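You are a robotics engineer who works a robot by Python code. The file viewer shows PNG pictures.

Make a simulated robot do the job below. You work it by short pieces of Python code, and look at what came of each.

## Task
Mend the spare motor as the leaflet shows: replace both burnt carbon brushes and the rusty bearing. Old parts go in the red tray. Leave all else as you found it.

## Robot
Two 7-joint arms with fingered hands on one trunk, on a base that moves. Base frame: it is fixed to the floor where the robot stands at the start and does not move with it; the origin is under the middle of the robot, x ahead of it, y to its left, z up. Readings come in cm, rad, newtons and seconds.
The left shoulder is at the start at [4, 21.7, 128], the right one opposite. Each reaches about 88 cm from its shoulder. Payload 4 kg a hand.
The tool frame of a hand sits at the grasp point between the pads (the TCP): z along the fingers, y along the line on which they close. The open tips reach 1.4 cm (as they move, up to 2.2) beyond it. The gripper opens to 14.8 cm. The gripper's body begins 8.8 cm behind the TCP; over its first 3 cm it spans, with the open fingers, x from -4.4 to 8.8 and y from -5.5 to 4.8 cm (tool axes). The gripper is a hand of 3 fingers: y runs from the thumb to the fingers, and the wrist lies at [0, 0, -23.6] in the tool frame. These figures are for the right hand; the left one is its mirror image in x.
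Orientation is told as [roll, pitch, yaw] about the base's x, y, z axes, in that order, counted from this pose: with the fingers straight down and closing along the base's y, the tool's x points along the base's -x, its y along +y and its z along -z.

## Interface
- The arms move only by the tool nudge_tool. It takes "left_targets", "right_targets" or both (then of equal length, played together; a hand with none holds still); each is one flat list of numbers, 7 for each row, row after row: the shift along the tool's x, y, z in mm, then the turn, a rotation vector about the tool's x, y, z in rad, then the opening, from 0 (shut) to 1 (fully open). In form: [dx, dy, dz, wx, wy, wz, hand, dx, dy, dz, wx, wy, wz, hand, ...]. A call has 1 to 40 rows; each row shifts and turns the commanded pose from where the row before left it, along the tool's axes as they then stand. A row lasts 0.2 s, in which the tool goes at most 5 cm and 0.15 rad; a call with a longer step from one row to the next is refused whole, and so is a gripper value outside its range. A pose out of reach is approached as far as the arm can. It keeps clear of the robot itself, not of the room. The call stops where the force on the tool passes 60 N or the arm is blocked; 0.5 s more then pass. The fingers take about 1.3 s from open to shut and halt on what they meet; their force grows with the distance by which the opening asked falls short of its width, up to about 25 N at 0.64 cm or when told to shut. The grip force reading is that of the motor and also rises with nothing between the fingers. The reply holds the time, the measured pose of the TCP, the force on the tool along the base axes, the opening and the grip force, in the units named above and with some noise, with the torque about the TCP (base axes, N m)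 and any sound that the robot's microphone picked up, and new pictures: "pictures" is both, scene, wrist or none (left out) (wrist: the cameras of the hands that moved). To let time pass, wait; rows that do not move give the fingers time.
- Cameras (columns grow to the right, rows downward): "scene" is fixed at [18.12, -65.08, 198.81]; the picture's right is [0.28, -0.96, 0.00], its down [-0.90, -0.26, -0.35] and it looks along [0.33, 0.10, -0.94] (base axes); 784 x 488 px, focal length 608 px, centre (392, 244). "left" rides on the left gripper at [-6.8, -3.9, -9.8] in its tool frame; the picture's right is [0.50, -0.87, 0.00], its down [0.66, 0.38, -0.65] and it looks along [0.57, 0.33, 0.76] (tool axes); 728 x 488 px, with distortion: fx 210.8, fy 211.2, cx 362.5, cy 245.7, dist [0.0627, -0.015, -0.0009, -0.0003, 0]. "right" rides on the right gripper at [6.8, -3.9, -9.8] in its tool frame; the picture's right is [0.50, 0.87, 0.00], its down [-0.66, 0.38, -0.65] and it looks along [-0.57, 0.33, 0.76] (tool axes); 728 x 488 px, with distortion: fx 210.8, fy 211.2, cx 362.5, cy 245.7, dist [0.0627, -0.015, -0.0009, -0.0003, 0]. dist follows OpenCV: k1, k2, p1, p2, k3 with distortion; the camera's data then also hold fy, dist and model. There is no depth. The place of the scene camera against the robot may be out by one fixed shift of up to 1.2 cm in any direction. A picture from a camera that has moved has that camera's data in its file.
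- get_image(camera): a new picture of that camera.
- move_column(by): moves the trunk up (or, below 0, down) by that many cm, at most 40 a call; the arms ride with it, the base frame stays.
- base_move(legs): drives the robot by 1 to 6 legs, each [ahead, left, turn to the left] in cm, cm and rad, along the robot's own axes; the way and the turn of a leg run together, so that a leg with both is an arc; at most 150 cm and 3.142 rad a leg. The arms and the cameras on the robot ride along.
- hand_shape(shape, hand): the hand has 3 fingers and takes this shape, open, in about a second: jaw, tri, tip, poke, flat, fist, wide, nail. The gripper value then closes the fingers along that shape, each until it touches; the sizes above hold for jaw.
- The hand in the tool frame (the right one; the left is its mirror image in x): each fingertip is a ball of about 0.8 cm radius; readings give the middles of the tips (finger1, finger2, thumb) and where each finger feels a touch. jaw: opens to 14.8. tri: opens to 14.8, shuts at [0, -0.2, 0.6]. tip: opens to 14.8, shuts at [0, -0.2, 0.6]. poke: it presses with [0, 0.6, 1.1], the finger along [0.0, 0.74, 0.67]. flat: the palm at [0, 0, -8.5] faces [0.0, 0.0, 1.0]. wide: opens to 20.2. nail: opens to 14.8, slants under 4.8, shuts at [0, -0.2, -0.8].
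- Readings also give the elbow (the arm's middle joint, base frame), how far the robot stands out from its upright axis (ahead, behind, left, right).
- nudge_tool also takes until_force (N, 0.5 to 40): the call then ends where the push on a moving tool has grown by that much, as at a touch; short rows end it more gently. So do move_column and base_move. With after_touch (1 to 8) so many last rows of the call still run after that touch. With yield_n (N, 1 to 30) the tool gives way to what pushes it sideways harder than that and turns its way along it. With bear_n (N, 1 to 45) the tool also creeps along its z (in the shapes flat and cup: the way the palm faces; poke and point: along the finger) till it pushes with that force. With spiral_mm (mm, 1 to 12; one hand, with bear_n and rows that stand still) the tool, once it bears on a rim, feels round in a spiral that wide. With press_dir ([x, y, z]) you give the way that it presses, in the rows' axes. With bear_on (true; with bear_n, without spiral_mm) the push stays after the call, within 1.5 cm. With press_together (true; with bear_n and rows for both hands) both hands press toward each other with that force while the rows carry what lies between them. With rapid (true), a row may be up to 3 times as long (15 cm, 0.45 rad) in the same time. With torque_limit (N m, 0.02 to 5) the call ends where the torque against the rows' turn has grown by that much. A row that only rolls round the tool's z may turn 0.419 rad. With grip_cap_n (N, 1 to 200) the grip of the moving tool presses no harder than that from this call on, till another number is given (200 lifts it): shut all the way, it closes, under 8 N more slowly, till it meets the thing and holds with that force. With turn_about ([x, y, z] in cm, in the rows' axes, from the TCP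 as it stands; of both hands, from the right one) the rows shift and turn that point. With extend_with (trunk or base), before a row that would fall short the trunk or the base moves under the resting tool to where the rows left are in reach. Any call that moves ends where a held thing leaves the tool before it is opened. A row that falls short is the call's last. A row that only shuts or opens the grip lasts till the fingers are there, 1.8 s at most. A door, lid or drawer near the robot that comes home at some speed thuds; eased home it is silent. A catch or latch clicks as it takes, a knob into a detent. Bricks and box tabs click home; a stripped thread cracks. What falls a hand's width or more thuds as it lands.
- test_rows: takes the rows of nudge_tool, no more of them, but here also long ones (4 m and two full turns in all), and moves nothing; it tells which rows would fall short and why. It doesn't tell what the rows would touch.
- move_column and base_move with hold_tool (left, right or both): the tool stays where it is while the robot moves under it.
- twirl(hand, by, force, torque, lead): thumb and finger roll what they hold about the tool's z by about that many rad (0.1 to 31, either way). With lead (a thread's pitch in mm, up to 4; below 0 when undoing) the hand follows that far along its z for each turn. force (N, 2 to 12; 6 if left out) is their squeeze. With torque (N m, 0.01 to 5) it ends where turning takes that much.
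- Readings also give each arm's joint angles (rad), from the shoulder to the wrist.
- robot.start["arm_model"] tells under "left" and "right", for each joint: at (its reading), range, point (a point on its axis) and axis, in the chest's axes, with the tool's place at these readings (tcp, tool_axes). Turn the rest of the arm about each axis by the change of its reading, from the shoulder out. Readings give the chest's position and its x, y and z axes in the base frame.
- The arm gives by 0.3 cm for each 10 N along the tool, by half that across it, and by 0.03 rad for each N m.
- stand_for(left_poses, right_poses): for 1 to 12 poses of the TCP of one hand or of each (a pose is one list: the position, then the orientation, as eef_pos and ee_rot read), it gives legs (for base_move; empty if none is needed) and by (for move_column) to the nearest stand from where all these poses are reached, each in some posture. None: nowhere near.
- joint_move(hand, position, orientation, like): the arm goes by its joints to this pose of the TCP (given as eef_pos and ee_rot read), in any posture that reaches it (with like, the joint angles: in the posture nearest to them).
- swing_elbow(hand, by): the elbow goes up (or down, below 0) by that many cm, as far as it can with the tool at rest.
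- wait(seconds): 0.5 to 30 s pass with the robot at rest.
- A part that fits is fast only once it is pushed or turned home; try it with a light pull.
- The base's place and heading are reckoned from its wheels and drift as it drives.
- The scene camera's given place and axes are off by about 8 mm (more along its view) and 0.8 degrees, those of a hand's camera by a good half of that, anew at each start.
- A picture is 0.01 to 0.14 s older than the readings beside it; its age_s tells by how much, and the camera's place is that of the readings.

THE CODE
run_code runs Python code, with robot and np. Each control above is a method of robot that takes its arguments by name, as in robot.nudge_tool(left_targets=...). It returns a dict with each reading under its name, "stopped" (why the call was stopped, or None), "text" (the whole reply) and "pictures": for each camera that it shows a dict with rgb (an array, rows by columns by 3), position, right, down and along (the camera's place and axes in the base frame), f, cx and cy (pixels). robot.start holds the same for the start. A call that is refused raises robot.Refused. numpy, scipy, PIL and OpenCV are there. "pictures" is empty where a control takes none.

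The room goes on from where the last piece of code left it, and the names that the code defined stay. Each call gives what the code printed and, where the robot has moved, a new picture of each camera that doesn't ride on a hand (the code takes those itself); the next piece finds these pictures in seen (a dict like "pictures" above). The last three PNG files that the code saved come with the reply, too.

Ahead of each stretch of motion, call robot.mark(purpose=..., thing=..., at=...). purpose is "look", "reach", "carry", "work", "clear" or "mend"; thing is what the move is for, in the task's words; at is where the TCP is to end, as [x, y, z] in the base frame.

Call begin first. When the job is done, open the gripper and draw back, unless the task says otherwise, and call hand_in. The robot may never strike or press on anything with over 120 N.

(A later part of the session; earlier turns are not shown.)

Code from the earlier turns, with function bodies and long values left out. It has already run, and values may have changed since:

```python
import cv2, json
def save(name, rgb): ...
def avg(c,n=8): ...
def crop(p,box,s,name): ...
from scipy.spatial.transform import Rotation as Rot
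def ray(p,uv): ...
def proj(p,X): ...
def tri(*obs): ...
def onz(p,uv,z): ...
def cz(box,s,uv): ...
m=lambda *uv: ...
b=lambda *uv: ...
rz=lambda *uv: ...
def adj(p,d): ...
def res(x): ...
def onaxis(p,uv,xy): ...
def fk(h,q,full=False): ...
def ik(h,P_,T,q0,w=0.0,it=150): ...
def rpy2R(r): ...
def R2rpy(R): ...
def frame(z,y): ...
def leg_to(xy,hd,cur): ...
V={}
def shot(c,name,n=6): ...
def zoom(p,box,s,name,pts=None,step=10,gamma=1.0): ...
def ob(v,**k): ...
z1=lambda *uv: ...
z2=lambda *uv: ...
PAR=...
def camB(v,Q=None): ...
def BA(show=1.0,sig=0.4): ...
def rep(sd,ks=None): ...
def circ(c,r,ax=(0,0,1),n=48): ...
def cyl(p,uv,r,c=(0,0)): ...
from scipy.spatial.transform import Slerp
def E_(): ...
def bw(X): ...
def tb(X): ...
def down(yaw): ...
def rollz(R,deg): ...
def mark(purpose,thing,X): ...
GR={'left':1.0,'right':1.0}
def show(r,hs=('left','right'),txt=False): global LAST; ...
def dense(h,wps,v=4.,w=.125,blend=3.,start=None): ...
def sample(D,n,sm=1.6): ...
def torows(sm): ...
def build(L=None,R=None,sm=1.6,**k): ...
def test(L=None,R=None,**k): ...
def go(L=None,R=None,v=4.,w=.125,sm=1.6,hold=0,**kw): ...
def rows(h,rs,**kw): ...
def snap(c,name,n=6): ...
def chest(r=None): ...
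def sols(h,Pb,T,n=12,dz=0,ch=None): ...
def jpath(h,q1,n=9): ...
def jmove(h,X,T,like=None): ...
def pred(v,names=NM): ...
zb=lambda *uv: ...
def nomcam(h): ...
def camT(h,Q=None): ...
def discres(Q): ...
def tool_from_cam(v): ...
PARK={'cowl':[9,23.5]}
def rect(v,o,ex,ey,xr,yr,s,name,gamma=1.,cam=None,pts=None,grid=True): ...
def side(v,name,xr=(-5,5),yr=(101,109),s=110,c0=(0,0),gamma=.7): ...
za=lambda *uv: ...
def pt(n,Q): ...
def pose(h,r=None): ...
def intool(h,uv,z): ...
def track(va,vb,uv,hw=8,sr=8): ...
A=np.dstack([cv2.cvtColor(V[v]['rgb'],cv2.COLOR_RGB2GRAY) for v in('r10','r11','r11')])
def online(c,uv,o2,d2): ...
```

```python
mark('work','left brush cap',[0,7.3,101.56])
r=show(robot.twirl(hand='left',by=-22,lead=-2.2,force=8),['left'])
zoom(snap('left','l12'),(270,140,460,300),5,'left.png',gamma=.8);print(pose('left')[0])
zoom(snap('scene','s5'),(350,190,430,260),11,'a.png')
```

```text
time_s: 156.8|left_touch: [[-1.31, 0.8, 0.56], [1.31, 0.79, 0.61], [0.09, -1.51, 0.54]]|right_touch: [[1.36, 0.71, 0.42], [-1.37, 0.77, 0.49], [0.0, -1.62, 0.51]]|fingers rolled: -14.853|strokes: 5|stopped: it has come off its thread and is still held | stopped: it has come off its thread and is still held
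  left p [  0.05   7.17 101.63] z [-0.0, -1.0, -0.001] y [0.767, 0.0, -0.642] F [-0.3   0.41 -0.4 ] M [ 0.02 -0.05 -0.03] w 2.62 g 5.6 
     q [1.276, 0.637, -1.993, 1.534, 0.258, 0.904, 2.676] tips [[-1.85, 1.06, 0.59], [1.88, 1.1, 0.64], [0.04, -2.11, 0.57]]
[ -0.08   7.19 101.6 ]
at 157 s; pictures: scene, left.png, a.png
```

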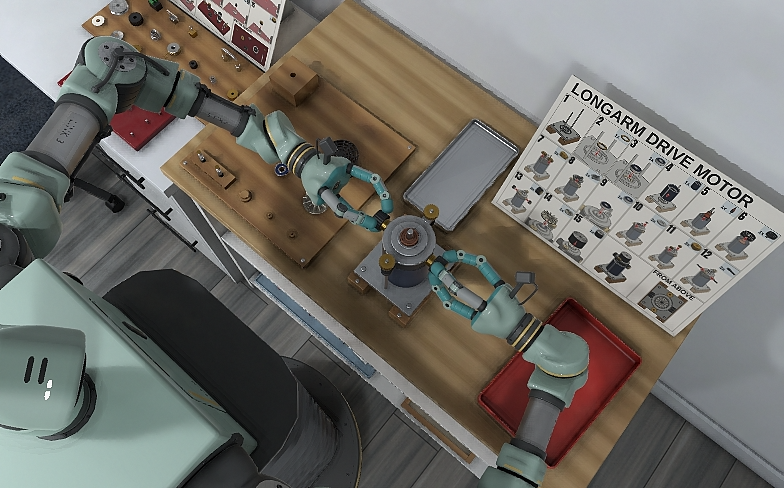

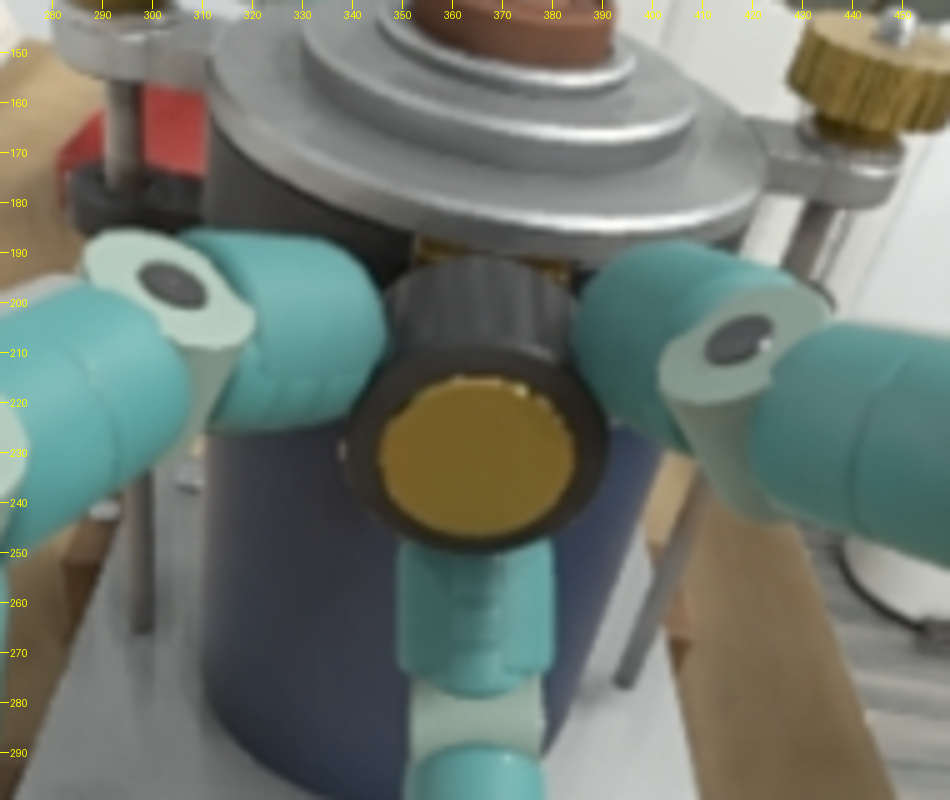

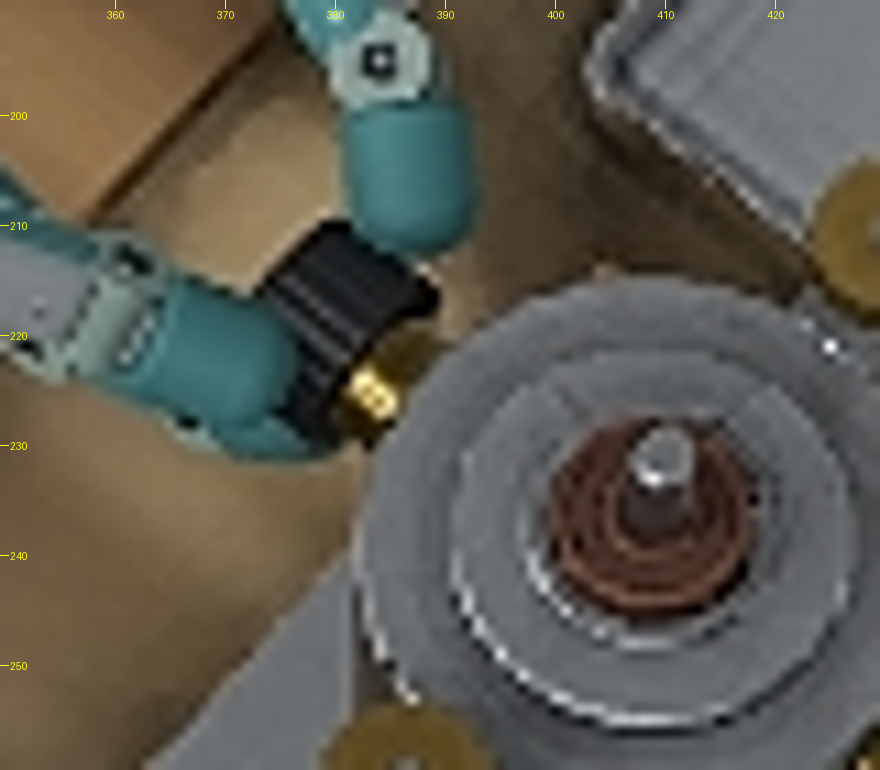

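```python
GR['left']=GR['right']=0.
CAPG={'left':pose('left'),'right':pose('right')}
mark('carry','brush caps',[0,11.5,101.6])
go([([0,11.5,101.6],None,0,1.)],[([0.05,-11.5,101.65],None,0,1.)],grip_cap_n=8,hold=1)
zoom(snap('left','l13'),(290,130,440,260),7,'left.png',gamma=.8);zoom(snap('right','r13'),(290,130,440,260),7,'right.png',gamma=.8)
zoom(snap('scene','s6'),(345,185,475,300),9,'a.png')
```

```text
time_s: 158.6|left_touch: [[-1.35, 0.76, 0.61], [1.32, 0.88, 0.67], [0.11, -1.45, 0.62]]|right_touch: [[1.47, 0.66, 0.48], [-1.32, 0.63, 0.44], [0.07, -1.48, 0.55]]|left joints allow a turn about the tool's z of: [6.283, -0.698]|right joints allow a turn about the tool's z of: [6.283, -0.349] | stopped: None
  left p [  0.04  11.54 101.42] z [-0.0, -1.0, -0.001] y [0.767, 0.0, -0.642] F [ 1.04  0.37 -0.1 ] M [-0.   -0.01 -0.03] w 2.62 g 5.9 
     q [1.292, 0.712, -2.025, 1.517, 0.187, 1.011, 2.672] tips [[-1.85, 1.06, 0.59], [1.88, 1.1, 0.64], [0.04, -2.11, 0.57]]
  right p [ -0.02 -11.52 101.56] z [-0.007, 1.0, -0.004] y [0.498, -0.0, -0.867] F [-0.41 -0.08 -0.6 ] M [-0.01 -0.   -0.01] w 2.89 g 8.1 
     q [0.527, 0.731, -0.52, 1.281, -1.239, 1.707, -2.656] tips [[1.75, 1.01, 0.48], [-1.84, 1.04, 0.55], [-0.01, -2.15, 0.44]]
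at 159 s; pictures: scene, left.png, right.png, a.png
```

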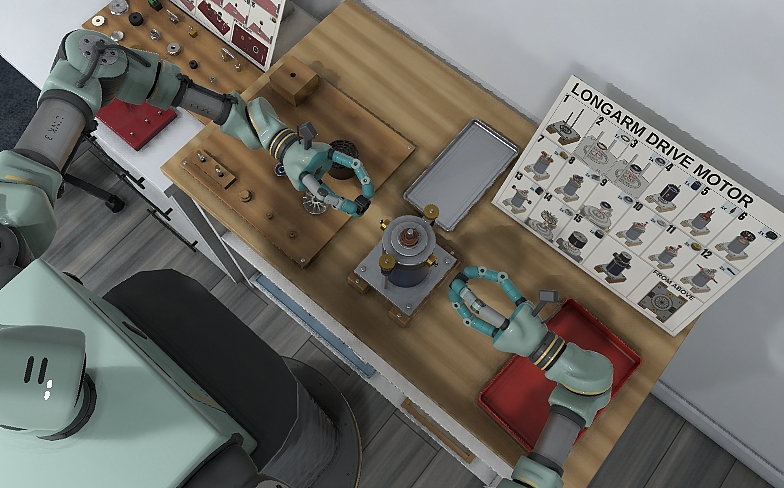

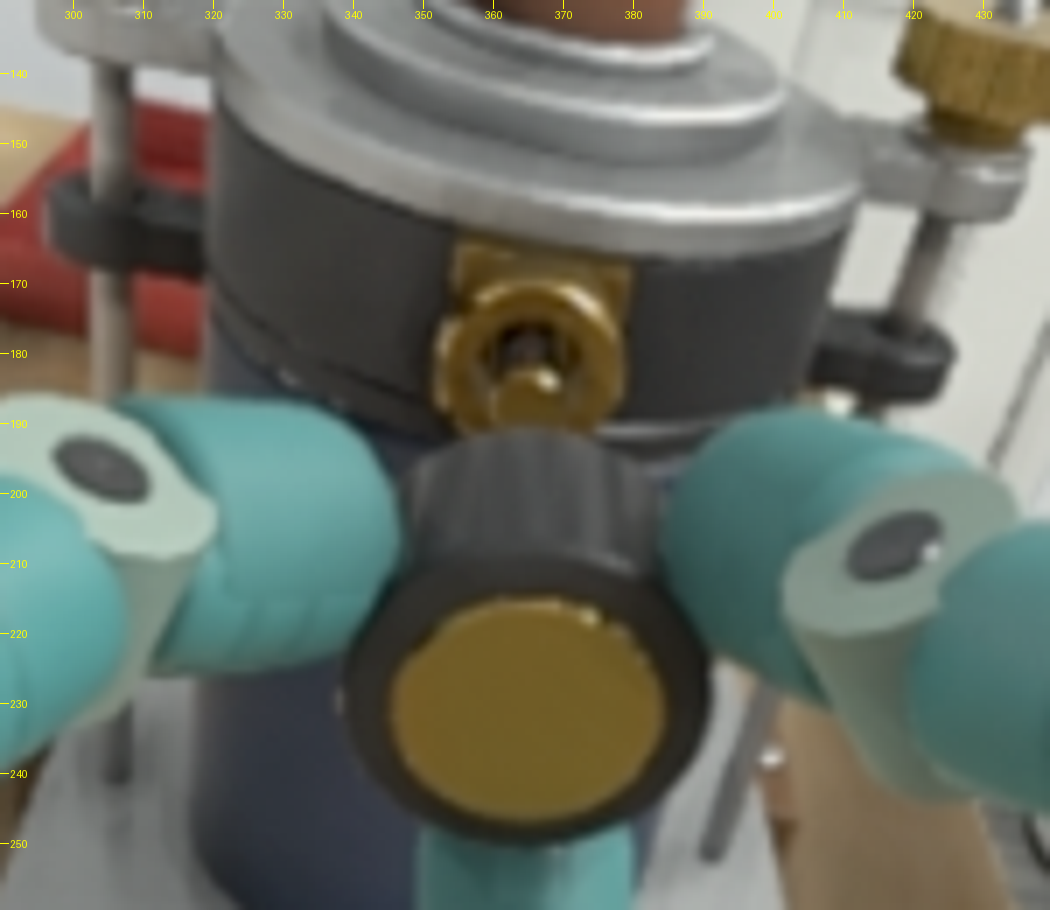

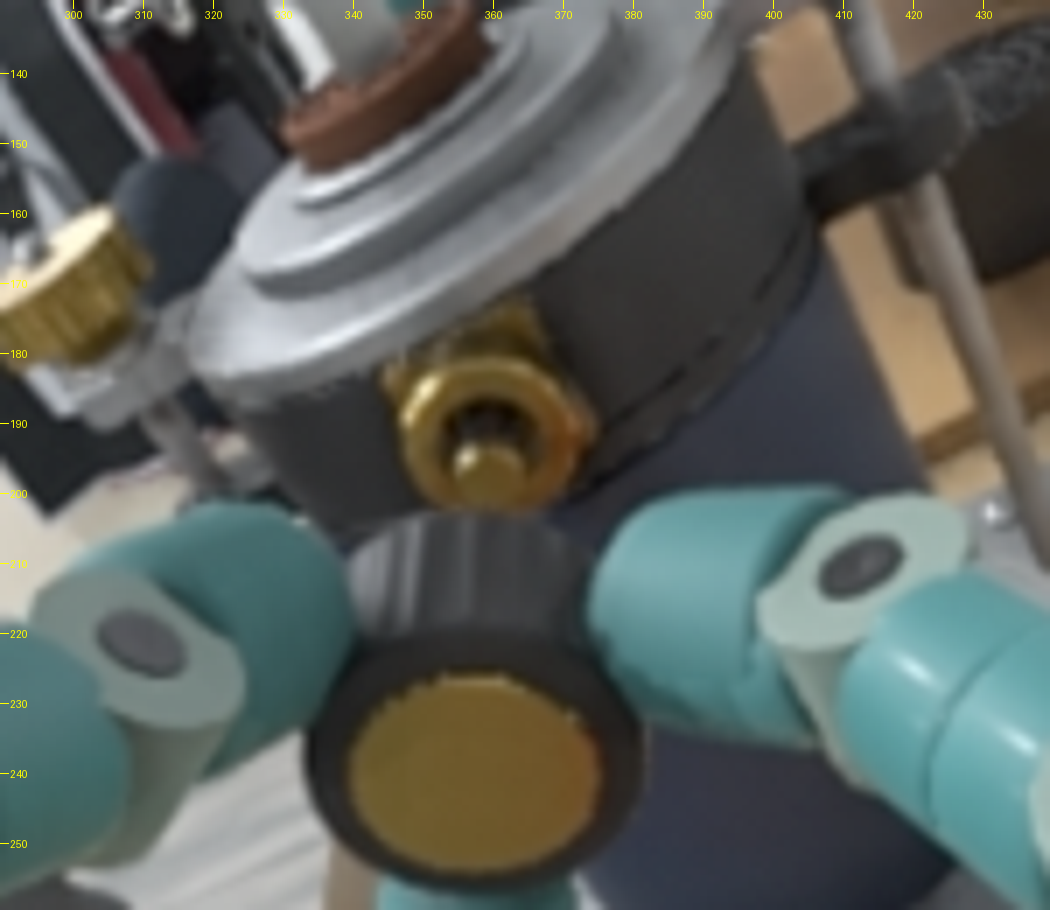

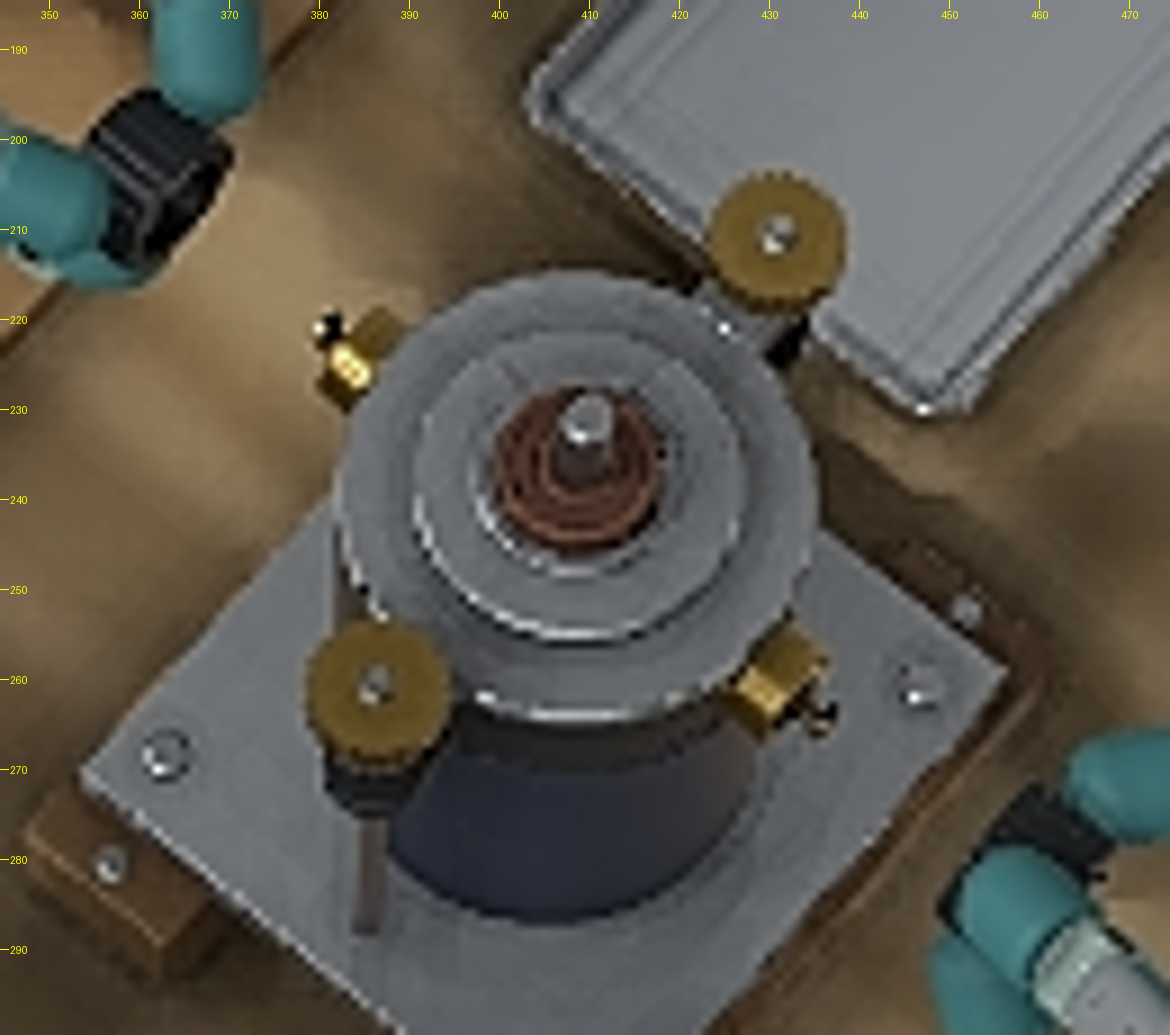

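```python
V['s6']['cam']='scene';za=lambda *uv:cz((290,130),7,uv);zs=lambda *uv:cz((345,185),9,uv)
ax=([0,0,101.56],[0,1,0])
print('L face',online(camB('l13'),za(532,364),*ax),'end',online(camB('l13'),za(526,401),*ax))
print('R face',online(camB('r13'),za(493,440),*ax),'end',online(camB('r13'),za(490,476),*ax))
ims=[rect('s6',[0,0,101.56],[0,-1,0],[1,0,0],(-8,-3),(-2,2),110,None),rect('s6',[0,0,101.56],[0,-1,0],[1,0,0],(3,8),(-2,2),110,None),
 rect('l13',[0,5.3,101.56],[-1,0,0],[0,0,1],(-2.5,2.5),(-2,2),110,None,.7),rect('r13',[0,-5.3,101.56],[1,0,0],[0,0,1],(-2.5,2.5),(-2,2),110,None,.7)]
save('a.png',np.vstack([np.hstack([np.array(i) for i in ims[:2]]),np.hstack([np.array(i) for i in ims[2:]])]))
```

```text
L face (array([  0.  ,   5.35, 101.56]), np.float64(0.03358972363682296)) end (array([  0.  ,   6.29, 101.56]), np.float64(0.0422781497062701))
R face (array([  0.  ,  -5.25, 101.56]), np.float64(0.025886752259834094)) end (array([  0.  ,  -6.12, 101.56]), np.float64(0.00354729702819036))
at 159 s; pictures: a.png
```

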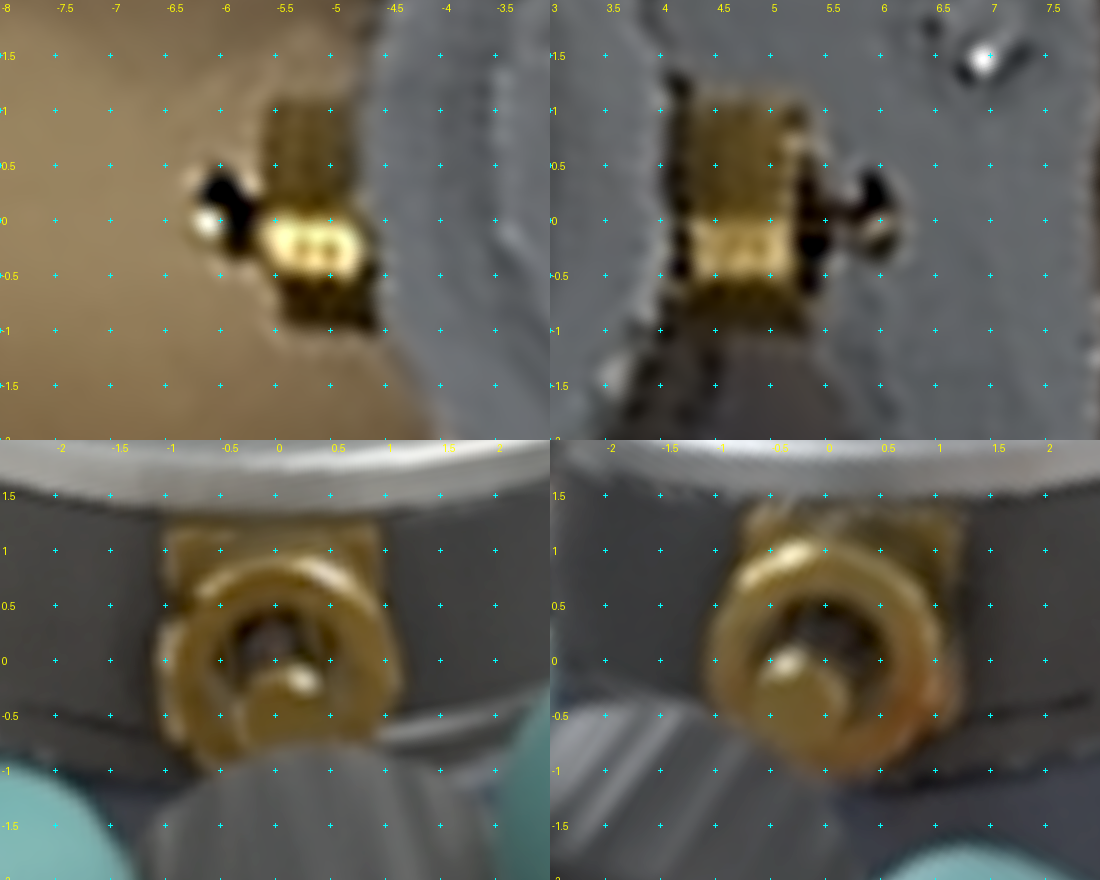

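```python
PAR['hold']=np.array([5.3,101.56])
for nm,a,c in[('redA',(479.5,399),(761/2,320/2)),('redB',(551,468),(632/2,221/2)),('redC',(642,358),(543/2,411/2)),('redD',(570,297),(658/2,470/2)),('leafBR',(674,336.5),(514/2,445/2)),('leafBL',(491,203),(761/2,543/2))]:
    print(nm,*tri((camB('s0'),a),(camB('r1'),c)))
print('table corner',tri((camB('s0'),(160.5,169.5)),(camB('r2'),cz((180,55),5.5,(597,63)))),'board foot',tri((camB('r9'),cz((150,30),3.5,(253,268))),(camB('r2'),cz((180,55),5.5,(364,224)))))
def mid(A,B,s): return Slerp([0,1],Rot.from_matrix([A,B]))(s).as_matrix()
pl,Tl=pose('left');pr,Tr=pose('right')
for yl in(180,150,200):
    Lw=[([3,36,101],down(yl)),([3,40,95],None),([3,40,90.2],None)];print(yl);test(Lw)
Rw=[([-4,-18,98],down(-150)),([-4,-18.5,89],None)];test(None,Rw)
```

```text
redA [-10.2  -25.14  88.99] [0.0, 0.0]
redB [-11.91 -40.67  90.47] [0.17, 0.17]
redC [ 15.41 -43.68  85.86] [0.09, 0.09]
redD [ 15.18 -26.78  88.6 ] [0.22, 0.22]
leafBR [ 22.21 -45.81  86.86] [0.19, 0.19]
leafBL [21.74 -4.38 87.58] [0.13, 0.13]
table corner (array([-14.9 ,  51.18,  85.92]), [0.12, 0.12]) board foot (array([-12.2 ,  17.15,  85.2 ]), [0.12, 0.12])
180
25 rows: every row is in reach
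left fingertips at the last pose, as now bent (base frame): [[71.2, -25.4, 89.8], [74.5, -26.9, 89.8], [74.2, -23.2, 89.8]]
150
28 rows: every row is in reach
left fingertips at the last pose, as now bent (base frame): [[71.4, -24.3, 89.8], [73.5, -27.2, 89.7], [75.0, -23.9, 89.8]]
200
24 rows: every row is in reach
left fingertips at the last pose, as now bent (base frame): [[71.5, -26.1, 89.8], [75.1, -26.4, 89.8], [73.5, -23.1, 89.8]]
17 rows: every row is in reach
right fingertips at the last pose, as now bent (base frame): [[44.6, -76.2, 88.4], [41.0, -76.6, 88.4], [42.5, -73.3, 88.4]]
at 159 s; pictures: scene
```

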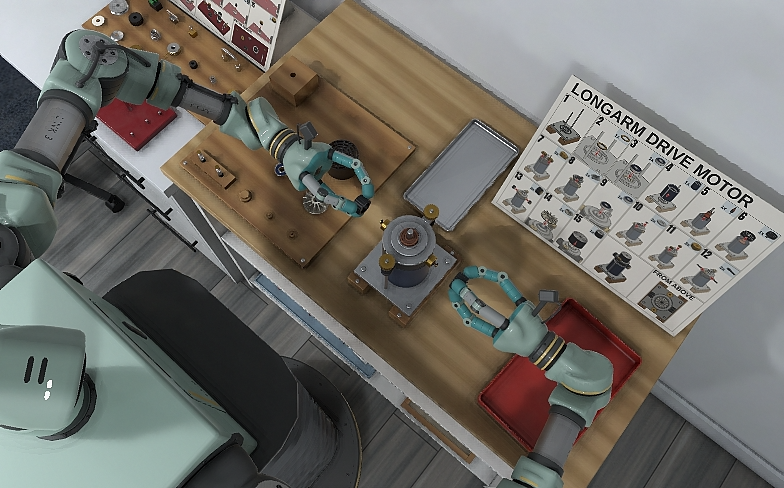

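```python
Lw=[([3,36,102],down(190)),([3,40,95],None),([3,40,89.9],None)];Rw=[([-4,-17.5,98],down(-150)),([-4,-18,88.8],None)]
mark('carry','brush caps',[3,40,88.8])
go(Lw,Rw)
r=rows('left',[[0,0,3,0,0,0,0]]*7,until_force=2.5)
mark('carry','right brush cap',[-4,-18,87.6])
r=rows('right',[[0,0,3,0,0,0,0]]*7,until_force=2.5)
for h,n in(('left','l14'),('right','r14')):
    zoom(snap(h,n),(150,60,578,400),3,h+'.png');PARK['cap'+h]=tool_from_cam(n);print(PARK['cap'+h][0])
```

```text
time_s: 164.2|left_touch: [[-1.25, 0.88, 0.61], [1.27, 0.71, 0.46], [0.12, -1.65, 0.58]]|right_touch: [[1.49, 0.68, 0.38], [-1.34, 0.86, 0.55], [-0.03, -1.54, 0.5]]|left joints allow a turn about the tool's z of: [5.061, -0.873]|right joints allow a turn about the tool's z of: [4.887, -1.571] | stopped: None
  left p [ 3.   39.85 90.07] z [-0.003, 0.004, -1.0] y [0.18, -0.984, -0.004] F [-0.58  0.07 -0.1 ] M [-0.   -0.01  0.  ] w 2.64 g 5.8 
     q [1.649, 0.806, -2.189, 1.592, -1.848, 1.189, 2.187] tips [[-1.82, 1.05, 0.6], [1.73, 1.03, 0.65], [0.04, -2.11, 0.57]]
  right p [ -3.85 -17.99  88.64] z [-0.001, -0.003, -1.0] y [0.501, -0.865, 0.002] F [ 0.11  0.49 -0.6 ] M [-0.04 -0.01  0.  ] w 2.8 g 7.5 
     q [0.995, 0.855, -1.283, 1.901, -2.569, 1.868, -1.7] tips [[1.75, 1.01, 0.48], [-1.78, 1.09, 0.48], [-0.01, -2.15, 0.44]]
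time_s: 165.8|left_touch: [[-1.27, 0.74, 0.56], [1.32, 0.77, 0.53], [0.16, -1.57, 0.55]]|right_touch: [[1.4, 0.72, 0.5], [-1.24, 0.88, 0.55], [0.0, -1.59, 0.49]]|left joints allow a turn about the tool's z of: [5.061, -0.873]|stopped in row 6 (left hand): the force on the tool changed by as much as was asked; the commanded pose now lies on the row's line, as far along as the tool got | stopped: stopped in row 6 (left hand): the force on the tool changed by as much as was asked; the commanded pose now lies on the row's line, as far along as the tool got
  left p [ 3.08 40.03 89.02] z [-0.005, 0.003, -1.0] y [0.18, -0.984, -0.004] F [-0.3   0.41  1.3 ] M [ 0.02 -0.01  0.  ] w 2.61 g 6.9 
     q [1.625, 0.801, -2.183, 1.576, -1.852, 1.175, 2.19] tips [[-1.91, 0.99, 0.58], [1.69, 1.03, 0.54], [0.04, -2.11, 0.57]]
time_s: 167.4|left_touch: [[-1.24, 0.87, 0.67], [1.29, 0.79, 0.54], [0.12, -1.51, 0.58]]|right_touch: [[1.32, 0.64, 0.45], [-1.29, 0.77, 0.5], [0.05, -1.55, 0.5]]|right joints allow a turn about the tool's z of: [4.887, -1.571]|stopped in row 6 (right hand): the force on the tool changed by as much as was asked; the commanded pose now lies on the row's line, as far along as the tool got | stopped: stopped in row 6 (right hand): the force on the tool changed by as much as was asked; the commanded pose now lies on the row's line, as far along as the tool got
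  right p [ -4.   -18.07  87.9 ] z [-0.0, -0.004, -1.0] y [0.501, -0.865, 0.003] F [ 0.57 -0.29  2.3 ] M [-0.02 -0.01 -0.03] w 2.81 g 7.8 
     q [0.979, 0.85, -1.288, 1.887, -2.576, 1.845, -1.695] tips [[1.75, 1.01, 0.48], [-1.78, 1.09, 0.48], [-0.01, -2.03, 0.6]]
[ 2.98 40.06 89.09]
[ -4.02 -17.96  87.89]
at 167 s; pictures: scene, left.png, right.png
```

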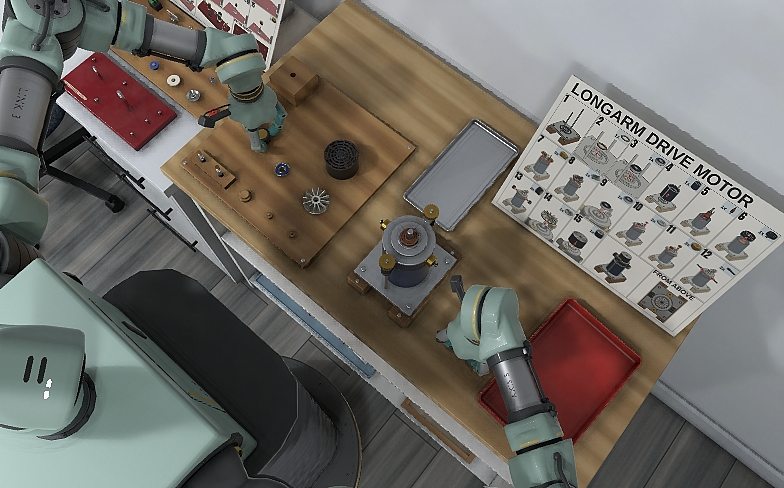

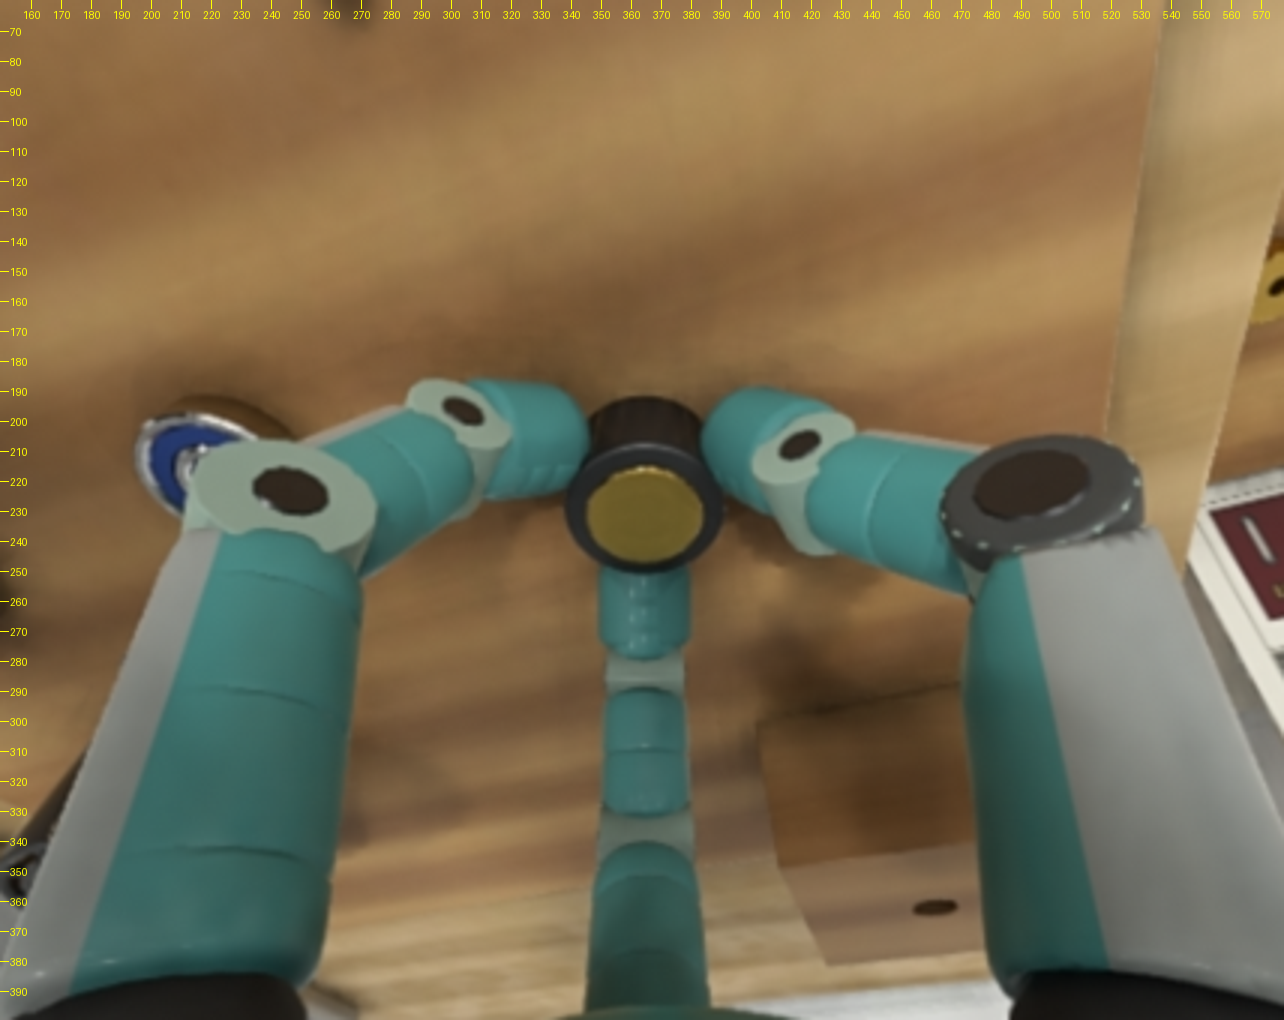

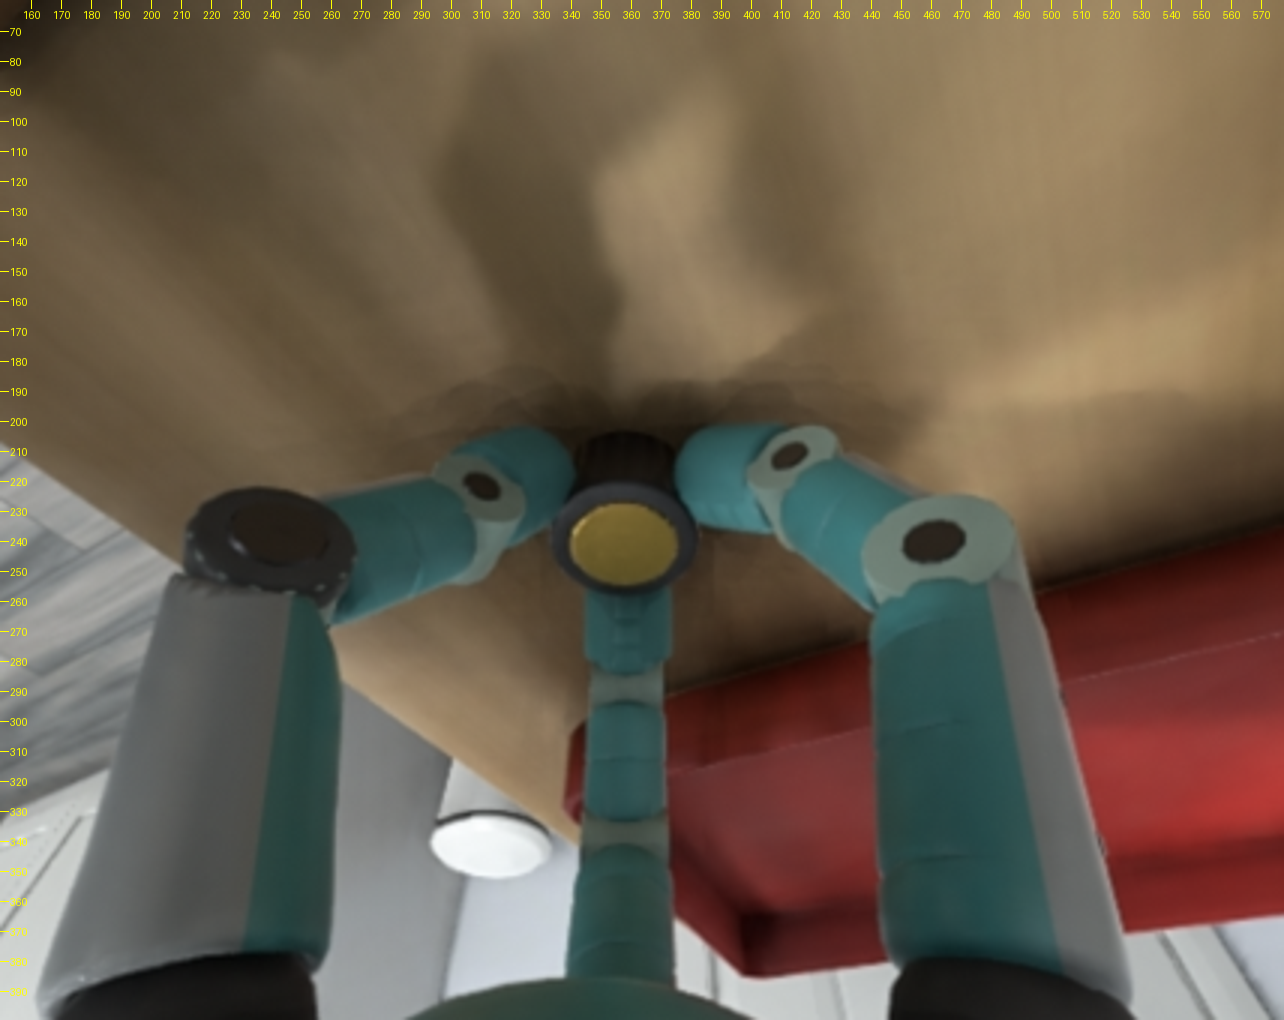

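```python
LC2=frame([0,-1,0],[1,0,0]);RU=frame([0,1,0],[0,0,-1])
mark('clear','brush caps',[3,40,94])
r=show(robot.nudge_tool(left_targets=[0,0,0,0,0,0,.28],right_targets=[0,0,0,0,0,0,.28]));GR.update(left=.28,right=.28)
Lw=[([3,40,94],None),([3,37,102],mid(down(190),LC2,.15)),([0,12,101.6],LC2)];Rw=[([-4,-18,93],None),([-3,-17,100],mid(down(-150),RU,.4)),([0,-12,101.6],RU)]
a,n=build(Lw,Rw);t=robot.test_rows(**a)['text'];print(t)
if 'every row is in reach' in t:
    mark('reach','burnt brushes',[0,12,101.6]);go(Lw,Rw)
    show(robot.hand_shape(shape='nail',hand='right'),['right']);show(robot.hand_shape(shape='nail',hand='left'),['left']);GR.update(left=1.,right=1.)
    for h,n in(('left','l15'),('right','r15')):zoom(snap(h,n),(150,60,578,360),3,h+'.png');print(tool_from_cam(n)[0])
```

```text
time_s: 168.6|left_mean force: [0.3, -0.1, 0.29]|right_mean force: [0.11, -0.26, 0.8]|left joints allow a turn about the tool's z of: [5.061, -0.873]|right joints allow a turn about the tool's z of: [4.887, -1.571] | stopped: None
  left p [ 3.05 40.05 89.01] z [-0.003, 0.004, -1.0] y [0.18, -0.984, -0.004] F [0.25 0.66 0.5 ] M [-0.01 -0.02 -0.02] w 4.09 g 0.1 
     q [1.625, 0.801, -2.183, 1.578, -1.854, 1.173, 2.192] tips [[-2.48, 1.37, 0.65], [2.58, 1.4, 0.59], [-0.06, -2.85, 0.61]]
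  right p [ -4.04 -18.06  87.85] z [-0.001, -0.003, -1.0] y [0.501, -0.865, 0.002] F [ 0.18  0.08 -0.2 ] M [-0.02 -0.03  0.04] w 4.17 g 0.0 
     q [0.977, 0.85, -1.288, 1.888, -2.576, 1.845, -1.695] tips [[2.44, 1.34, 0.63], [-2.41, 1.46, 0.56], [0.07, -2.82, 0.66]]
every row is in reach
left fingertips at the last pose, as now bent (base frame): [[60.1, -50.5, 104.1], [60.1, -50.5, 99.1], [56.2, -48.8, 101.6]]
right fingertips at the last pose, as now bent (base frame): [[51.5, -71.6, 100.2], [47.1, -69.7, 100.2], [49.3, -70.7, 104.4]]
time_s: 172.9|left joints allow a turn about the tool's z of: [5.934, -1.396]|right joints allow a turn about the tool's z of: [5.934, -0.873] | stopped: None
  left p [  0.2  11.9 101.7] z [0.001, -1.0, -0.005] y [1.0, 0.001, 0.0] F [ 0.49 -0.11 -0.3 ] M [0.02 0.01 0.01] w 4.14 g 0.0 
     q [1.002, 0.764, -1.527, 1.515, -0.293, 0.944, 2.377] tips [[-2.48, 1.37, 0.65], [2.58, 1.4, 0.59], [-0.06, -2.85, 0.61]]
  right p [  0.02 -12.25 101.62] z [-0.003, 1.0, 0.0] y [-0.0, 0.0, -1.0] F [ 0.12 -0.5  -0.4 ] M [-0.01  0.    0.03] w 4.23 g 0.1 
     q [0.534, 0.747, -0.543, 1.267, -1.211, 1.707, -2.157] tips [[2.44, 1.34, 0.63], [-2.51, 1.42, 0.63], [0.07, -2.82, 0.66]]
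time_s: 173.8 | stopped: None
  right p [  0.02 -12.25 101.59] z [-0.001, 1.0, 0.002] y [-0.002, 0.002, -1.0] F [-0.89  0.03  0.  ] M [-0.02 -0.02  0.02] w 13.66 g 0.1 
     q [0.534, 0.747, -0.543, 1.267, -1.211, 1.705, -2.155] tips [[6.96, 4.02, 0.6], [-6.92, 3.99, 0.63], [0.0, -8.03, 0.59]]
time_s: 174.8 | stopped: None
  left p [  0.13  11.91 101.46] z [0.004, -1.0, -0.005] y [1.0, 0.004, 0.001] F [1.14 0.63 0.3 ] M [-0.03 -0.    0.01] w 13.82 g 0.1 
     q [1.002, 0.763, -1.527, 1.515, -0.293, 0.944, 2.377] tips [[-6.99, 4.03, 0.62], [7.05, 3.95, 0.65], [0.05, -7.97, 0.63]]
[  0.09  11.9  101.64]
[ -0.04 -12.1  101.73]
at 175 s; pictures: scene, left.png, right.png
```

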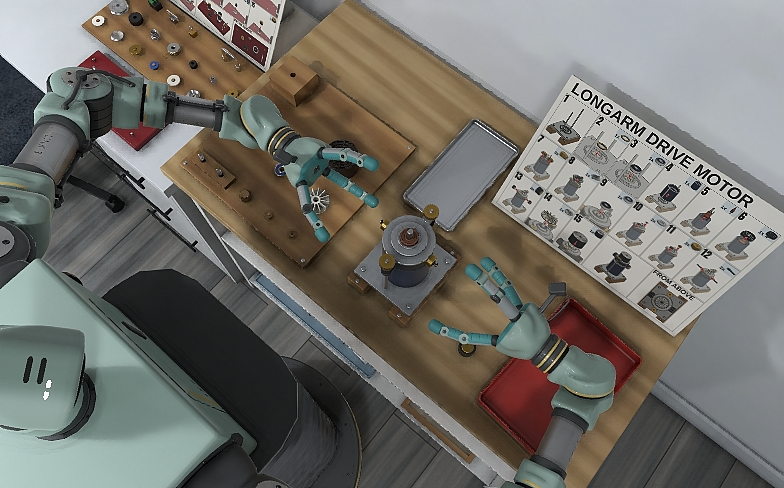

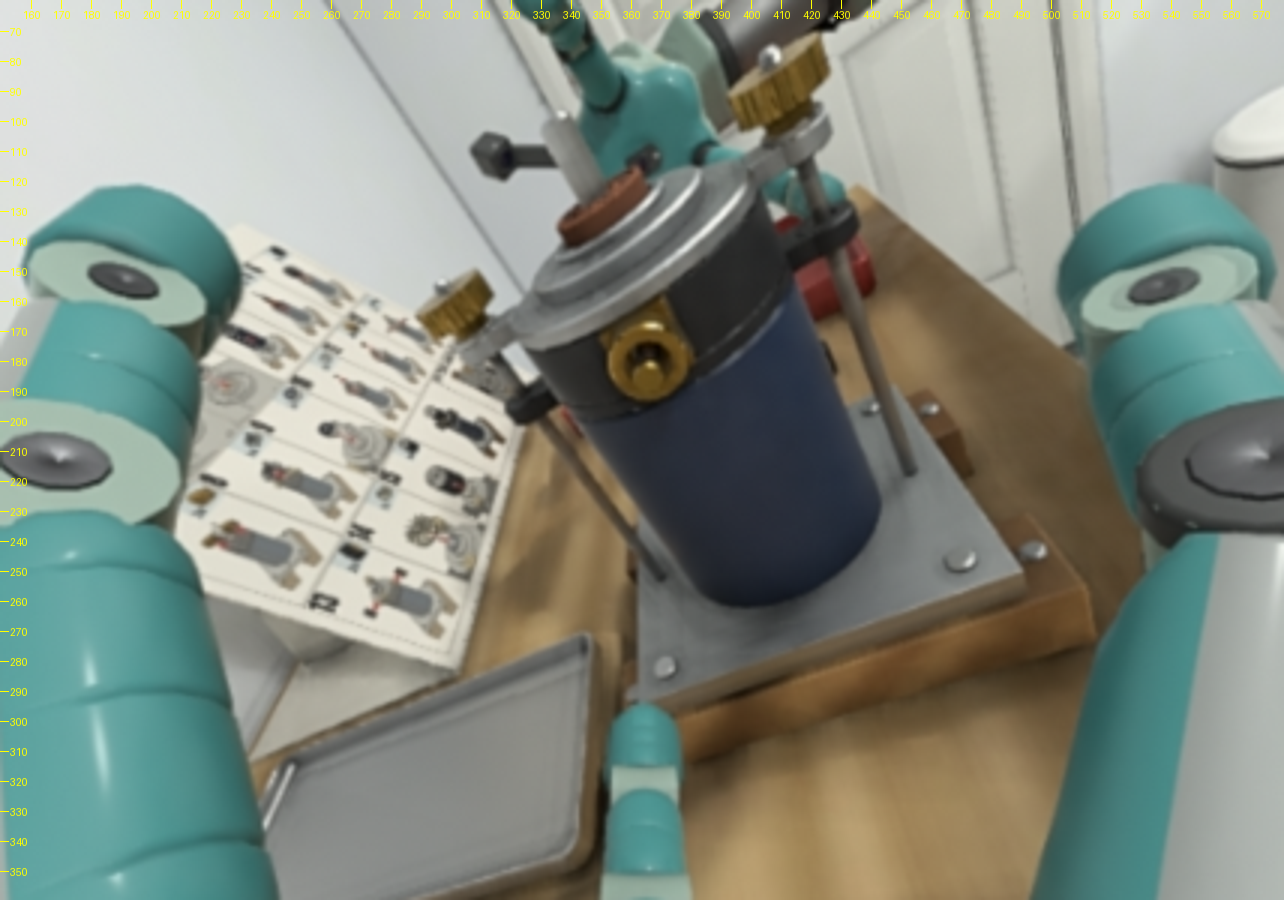

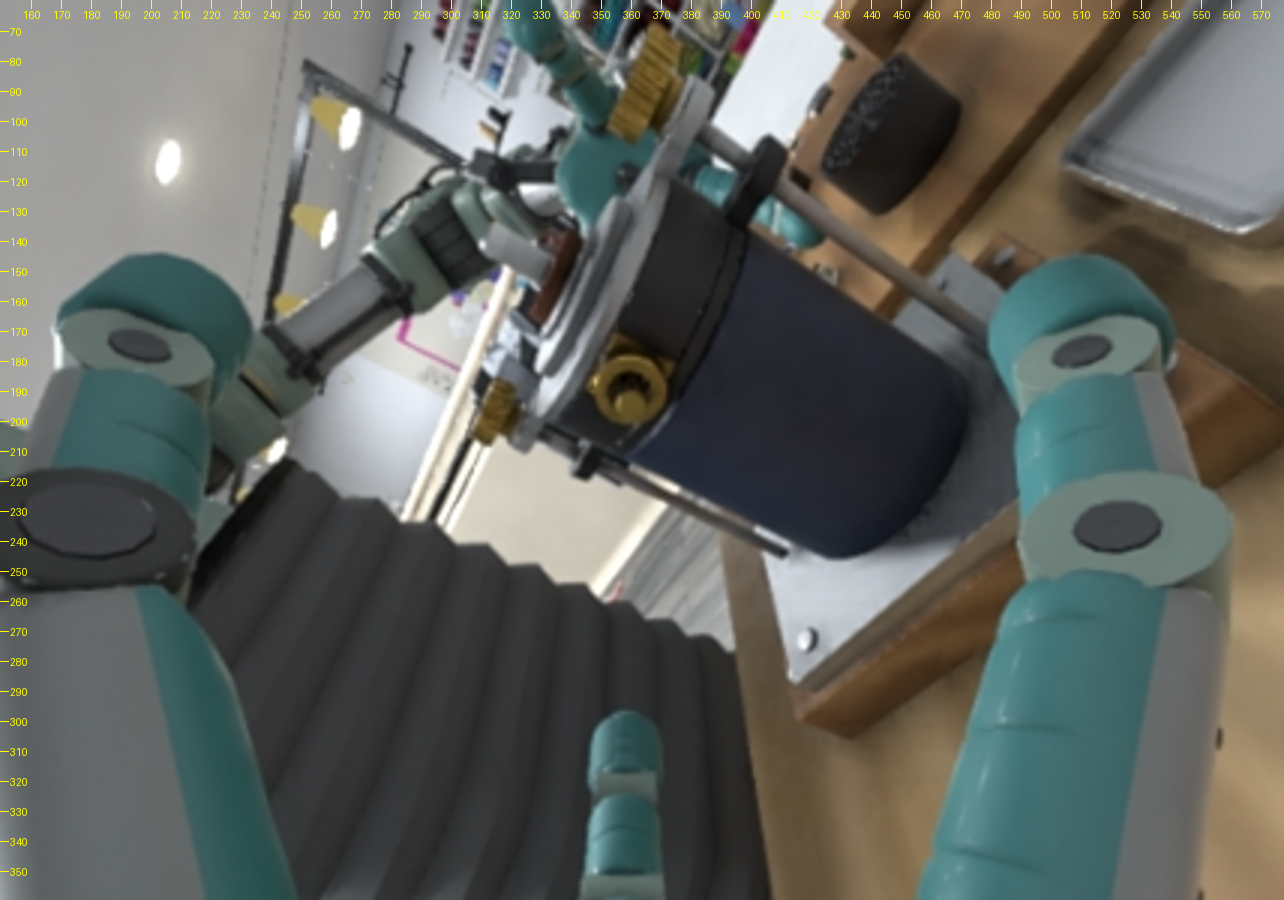

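```python
za=lambda *uv:cz((150,60),3,uv)
ob('l15',pFL=za(961,561),pBL=za(666,667),fFL=za(1033,551),fFR=za(929,410),cFL=za(1023,571),cFR=za(896,385),rodF=za(769,57),shaft=za(554,118),rodB=za(441,286))
ob('r15',pFR=za(807,640),cFR=za(790,686),fBL=za(1003,257),cBL=za(951,253),shaft=za(485,236))
mark('reach','burnt brushes',[0,8,101.56])
go([([0,8,101.56],LC2,.13)],[([0,-8,101.56],RU,.13)],hold=3)
for h,n in(('left','l16'),('right','r16')):zoom(snap(h,n),(290,160,440,290),7,h+'.png',gamma=.8);print(tool_from_cam(n)[0])
zoom(snap('scene','s7'),(345,185,475,300),9,'a.png')
```

```text
time_s: 177.8|left_mean force: [0.01, 0.26, 0.04]|right_mean force: [-0.08, 0.17, -0.06]|left joints allow a turn about the tool's z of: [5.934, -1.396]|right joints allow a turn about the tool's z of: [6.109, -0.873] | stopped: None
  left p [  0.17   7.85 101.42] z [-0.001, -1.0, 0.006] y [1.0, -0.001, -0.001] F [ 1.01  0.68 -0.7 ] M [-0.01 -0.02  0.  ] w 2.18 g 0.0 
     q [0.995, 0.689, -1.524, 1.524, -0.264, 0.853, 2.398] tips [[-1.53, 0.88, -0.83], [1.44, 0.93, -0.8], [-0.01, -2.03, -0.79]]
  right p [  0.1   -7.96 101.37] z [-0.001, 1.0, 0.0] y [-0.002, 0.0, -1.0] F [0.31 0.03 0.4 ] M [0.01 0.   0.02] w 2.03 g 0.0 
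     q [0.517, 0.691, -0.545, 1.346, -1.218, 1.59, -2.063] tips [[1.5, 0.84, -0.81], [-1.44, 0.84, -0.74], [0.03, -1.92, -0.8]]
[  0.11   7.97 101.65]
[  0.16  -7.8  101.45]
at 178 s; pictures: scene, left.png, right.png, a.png
```

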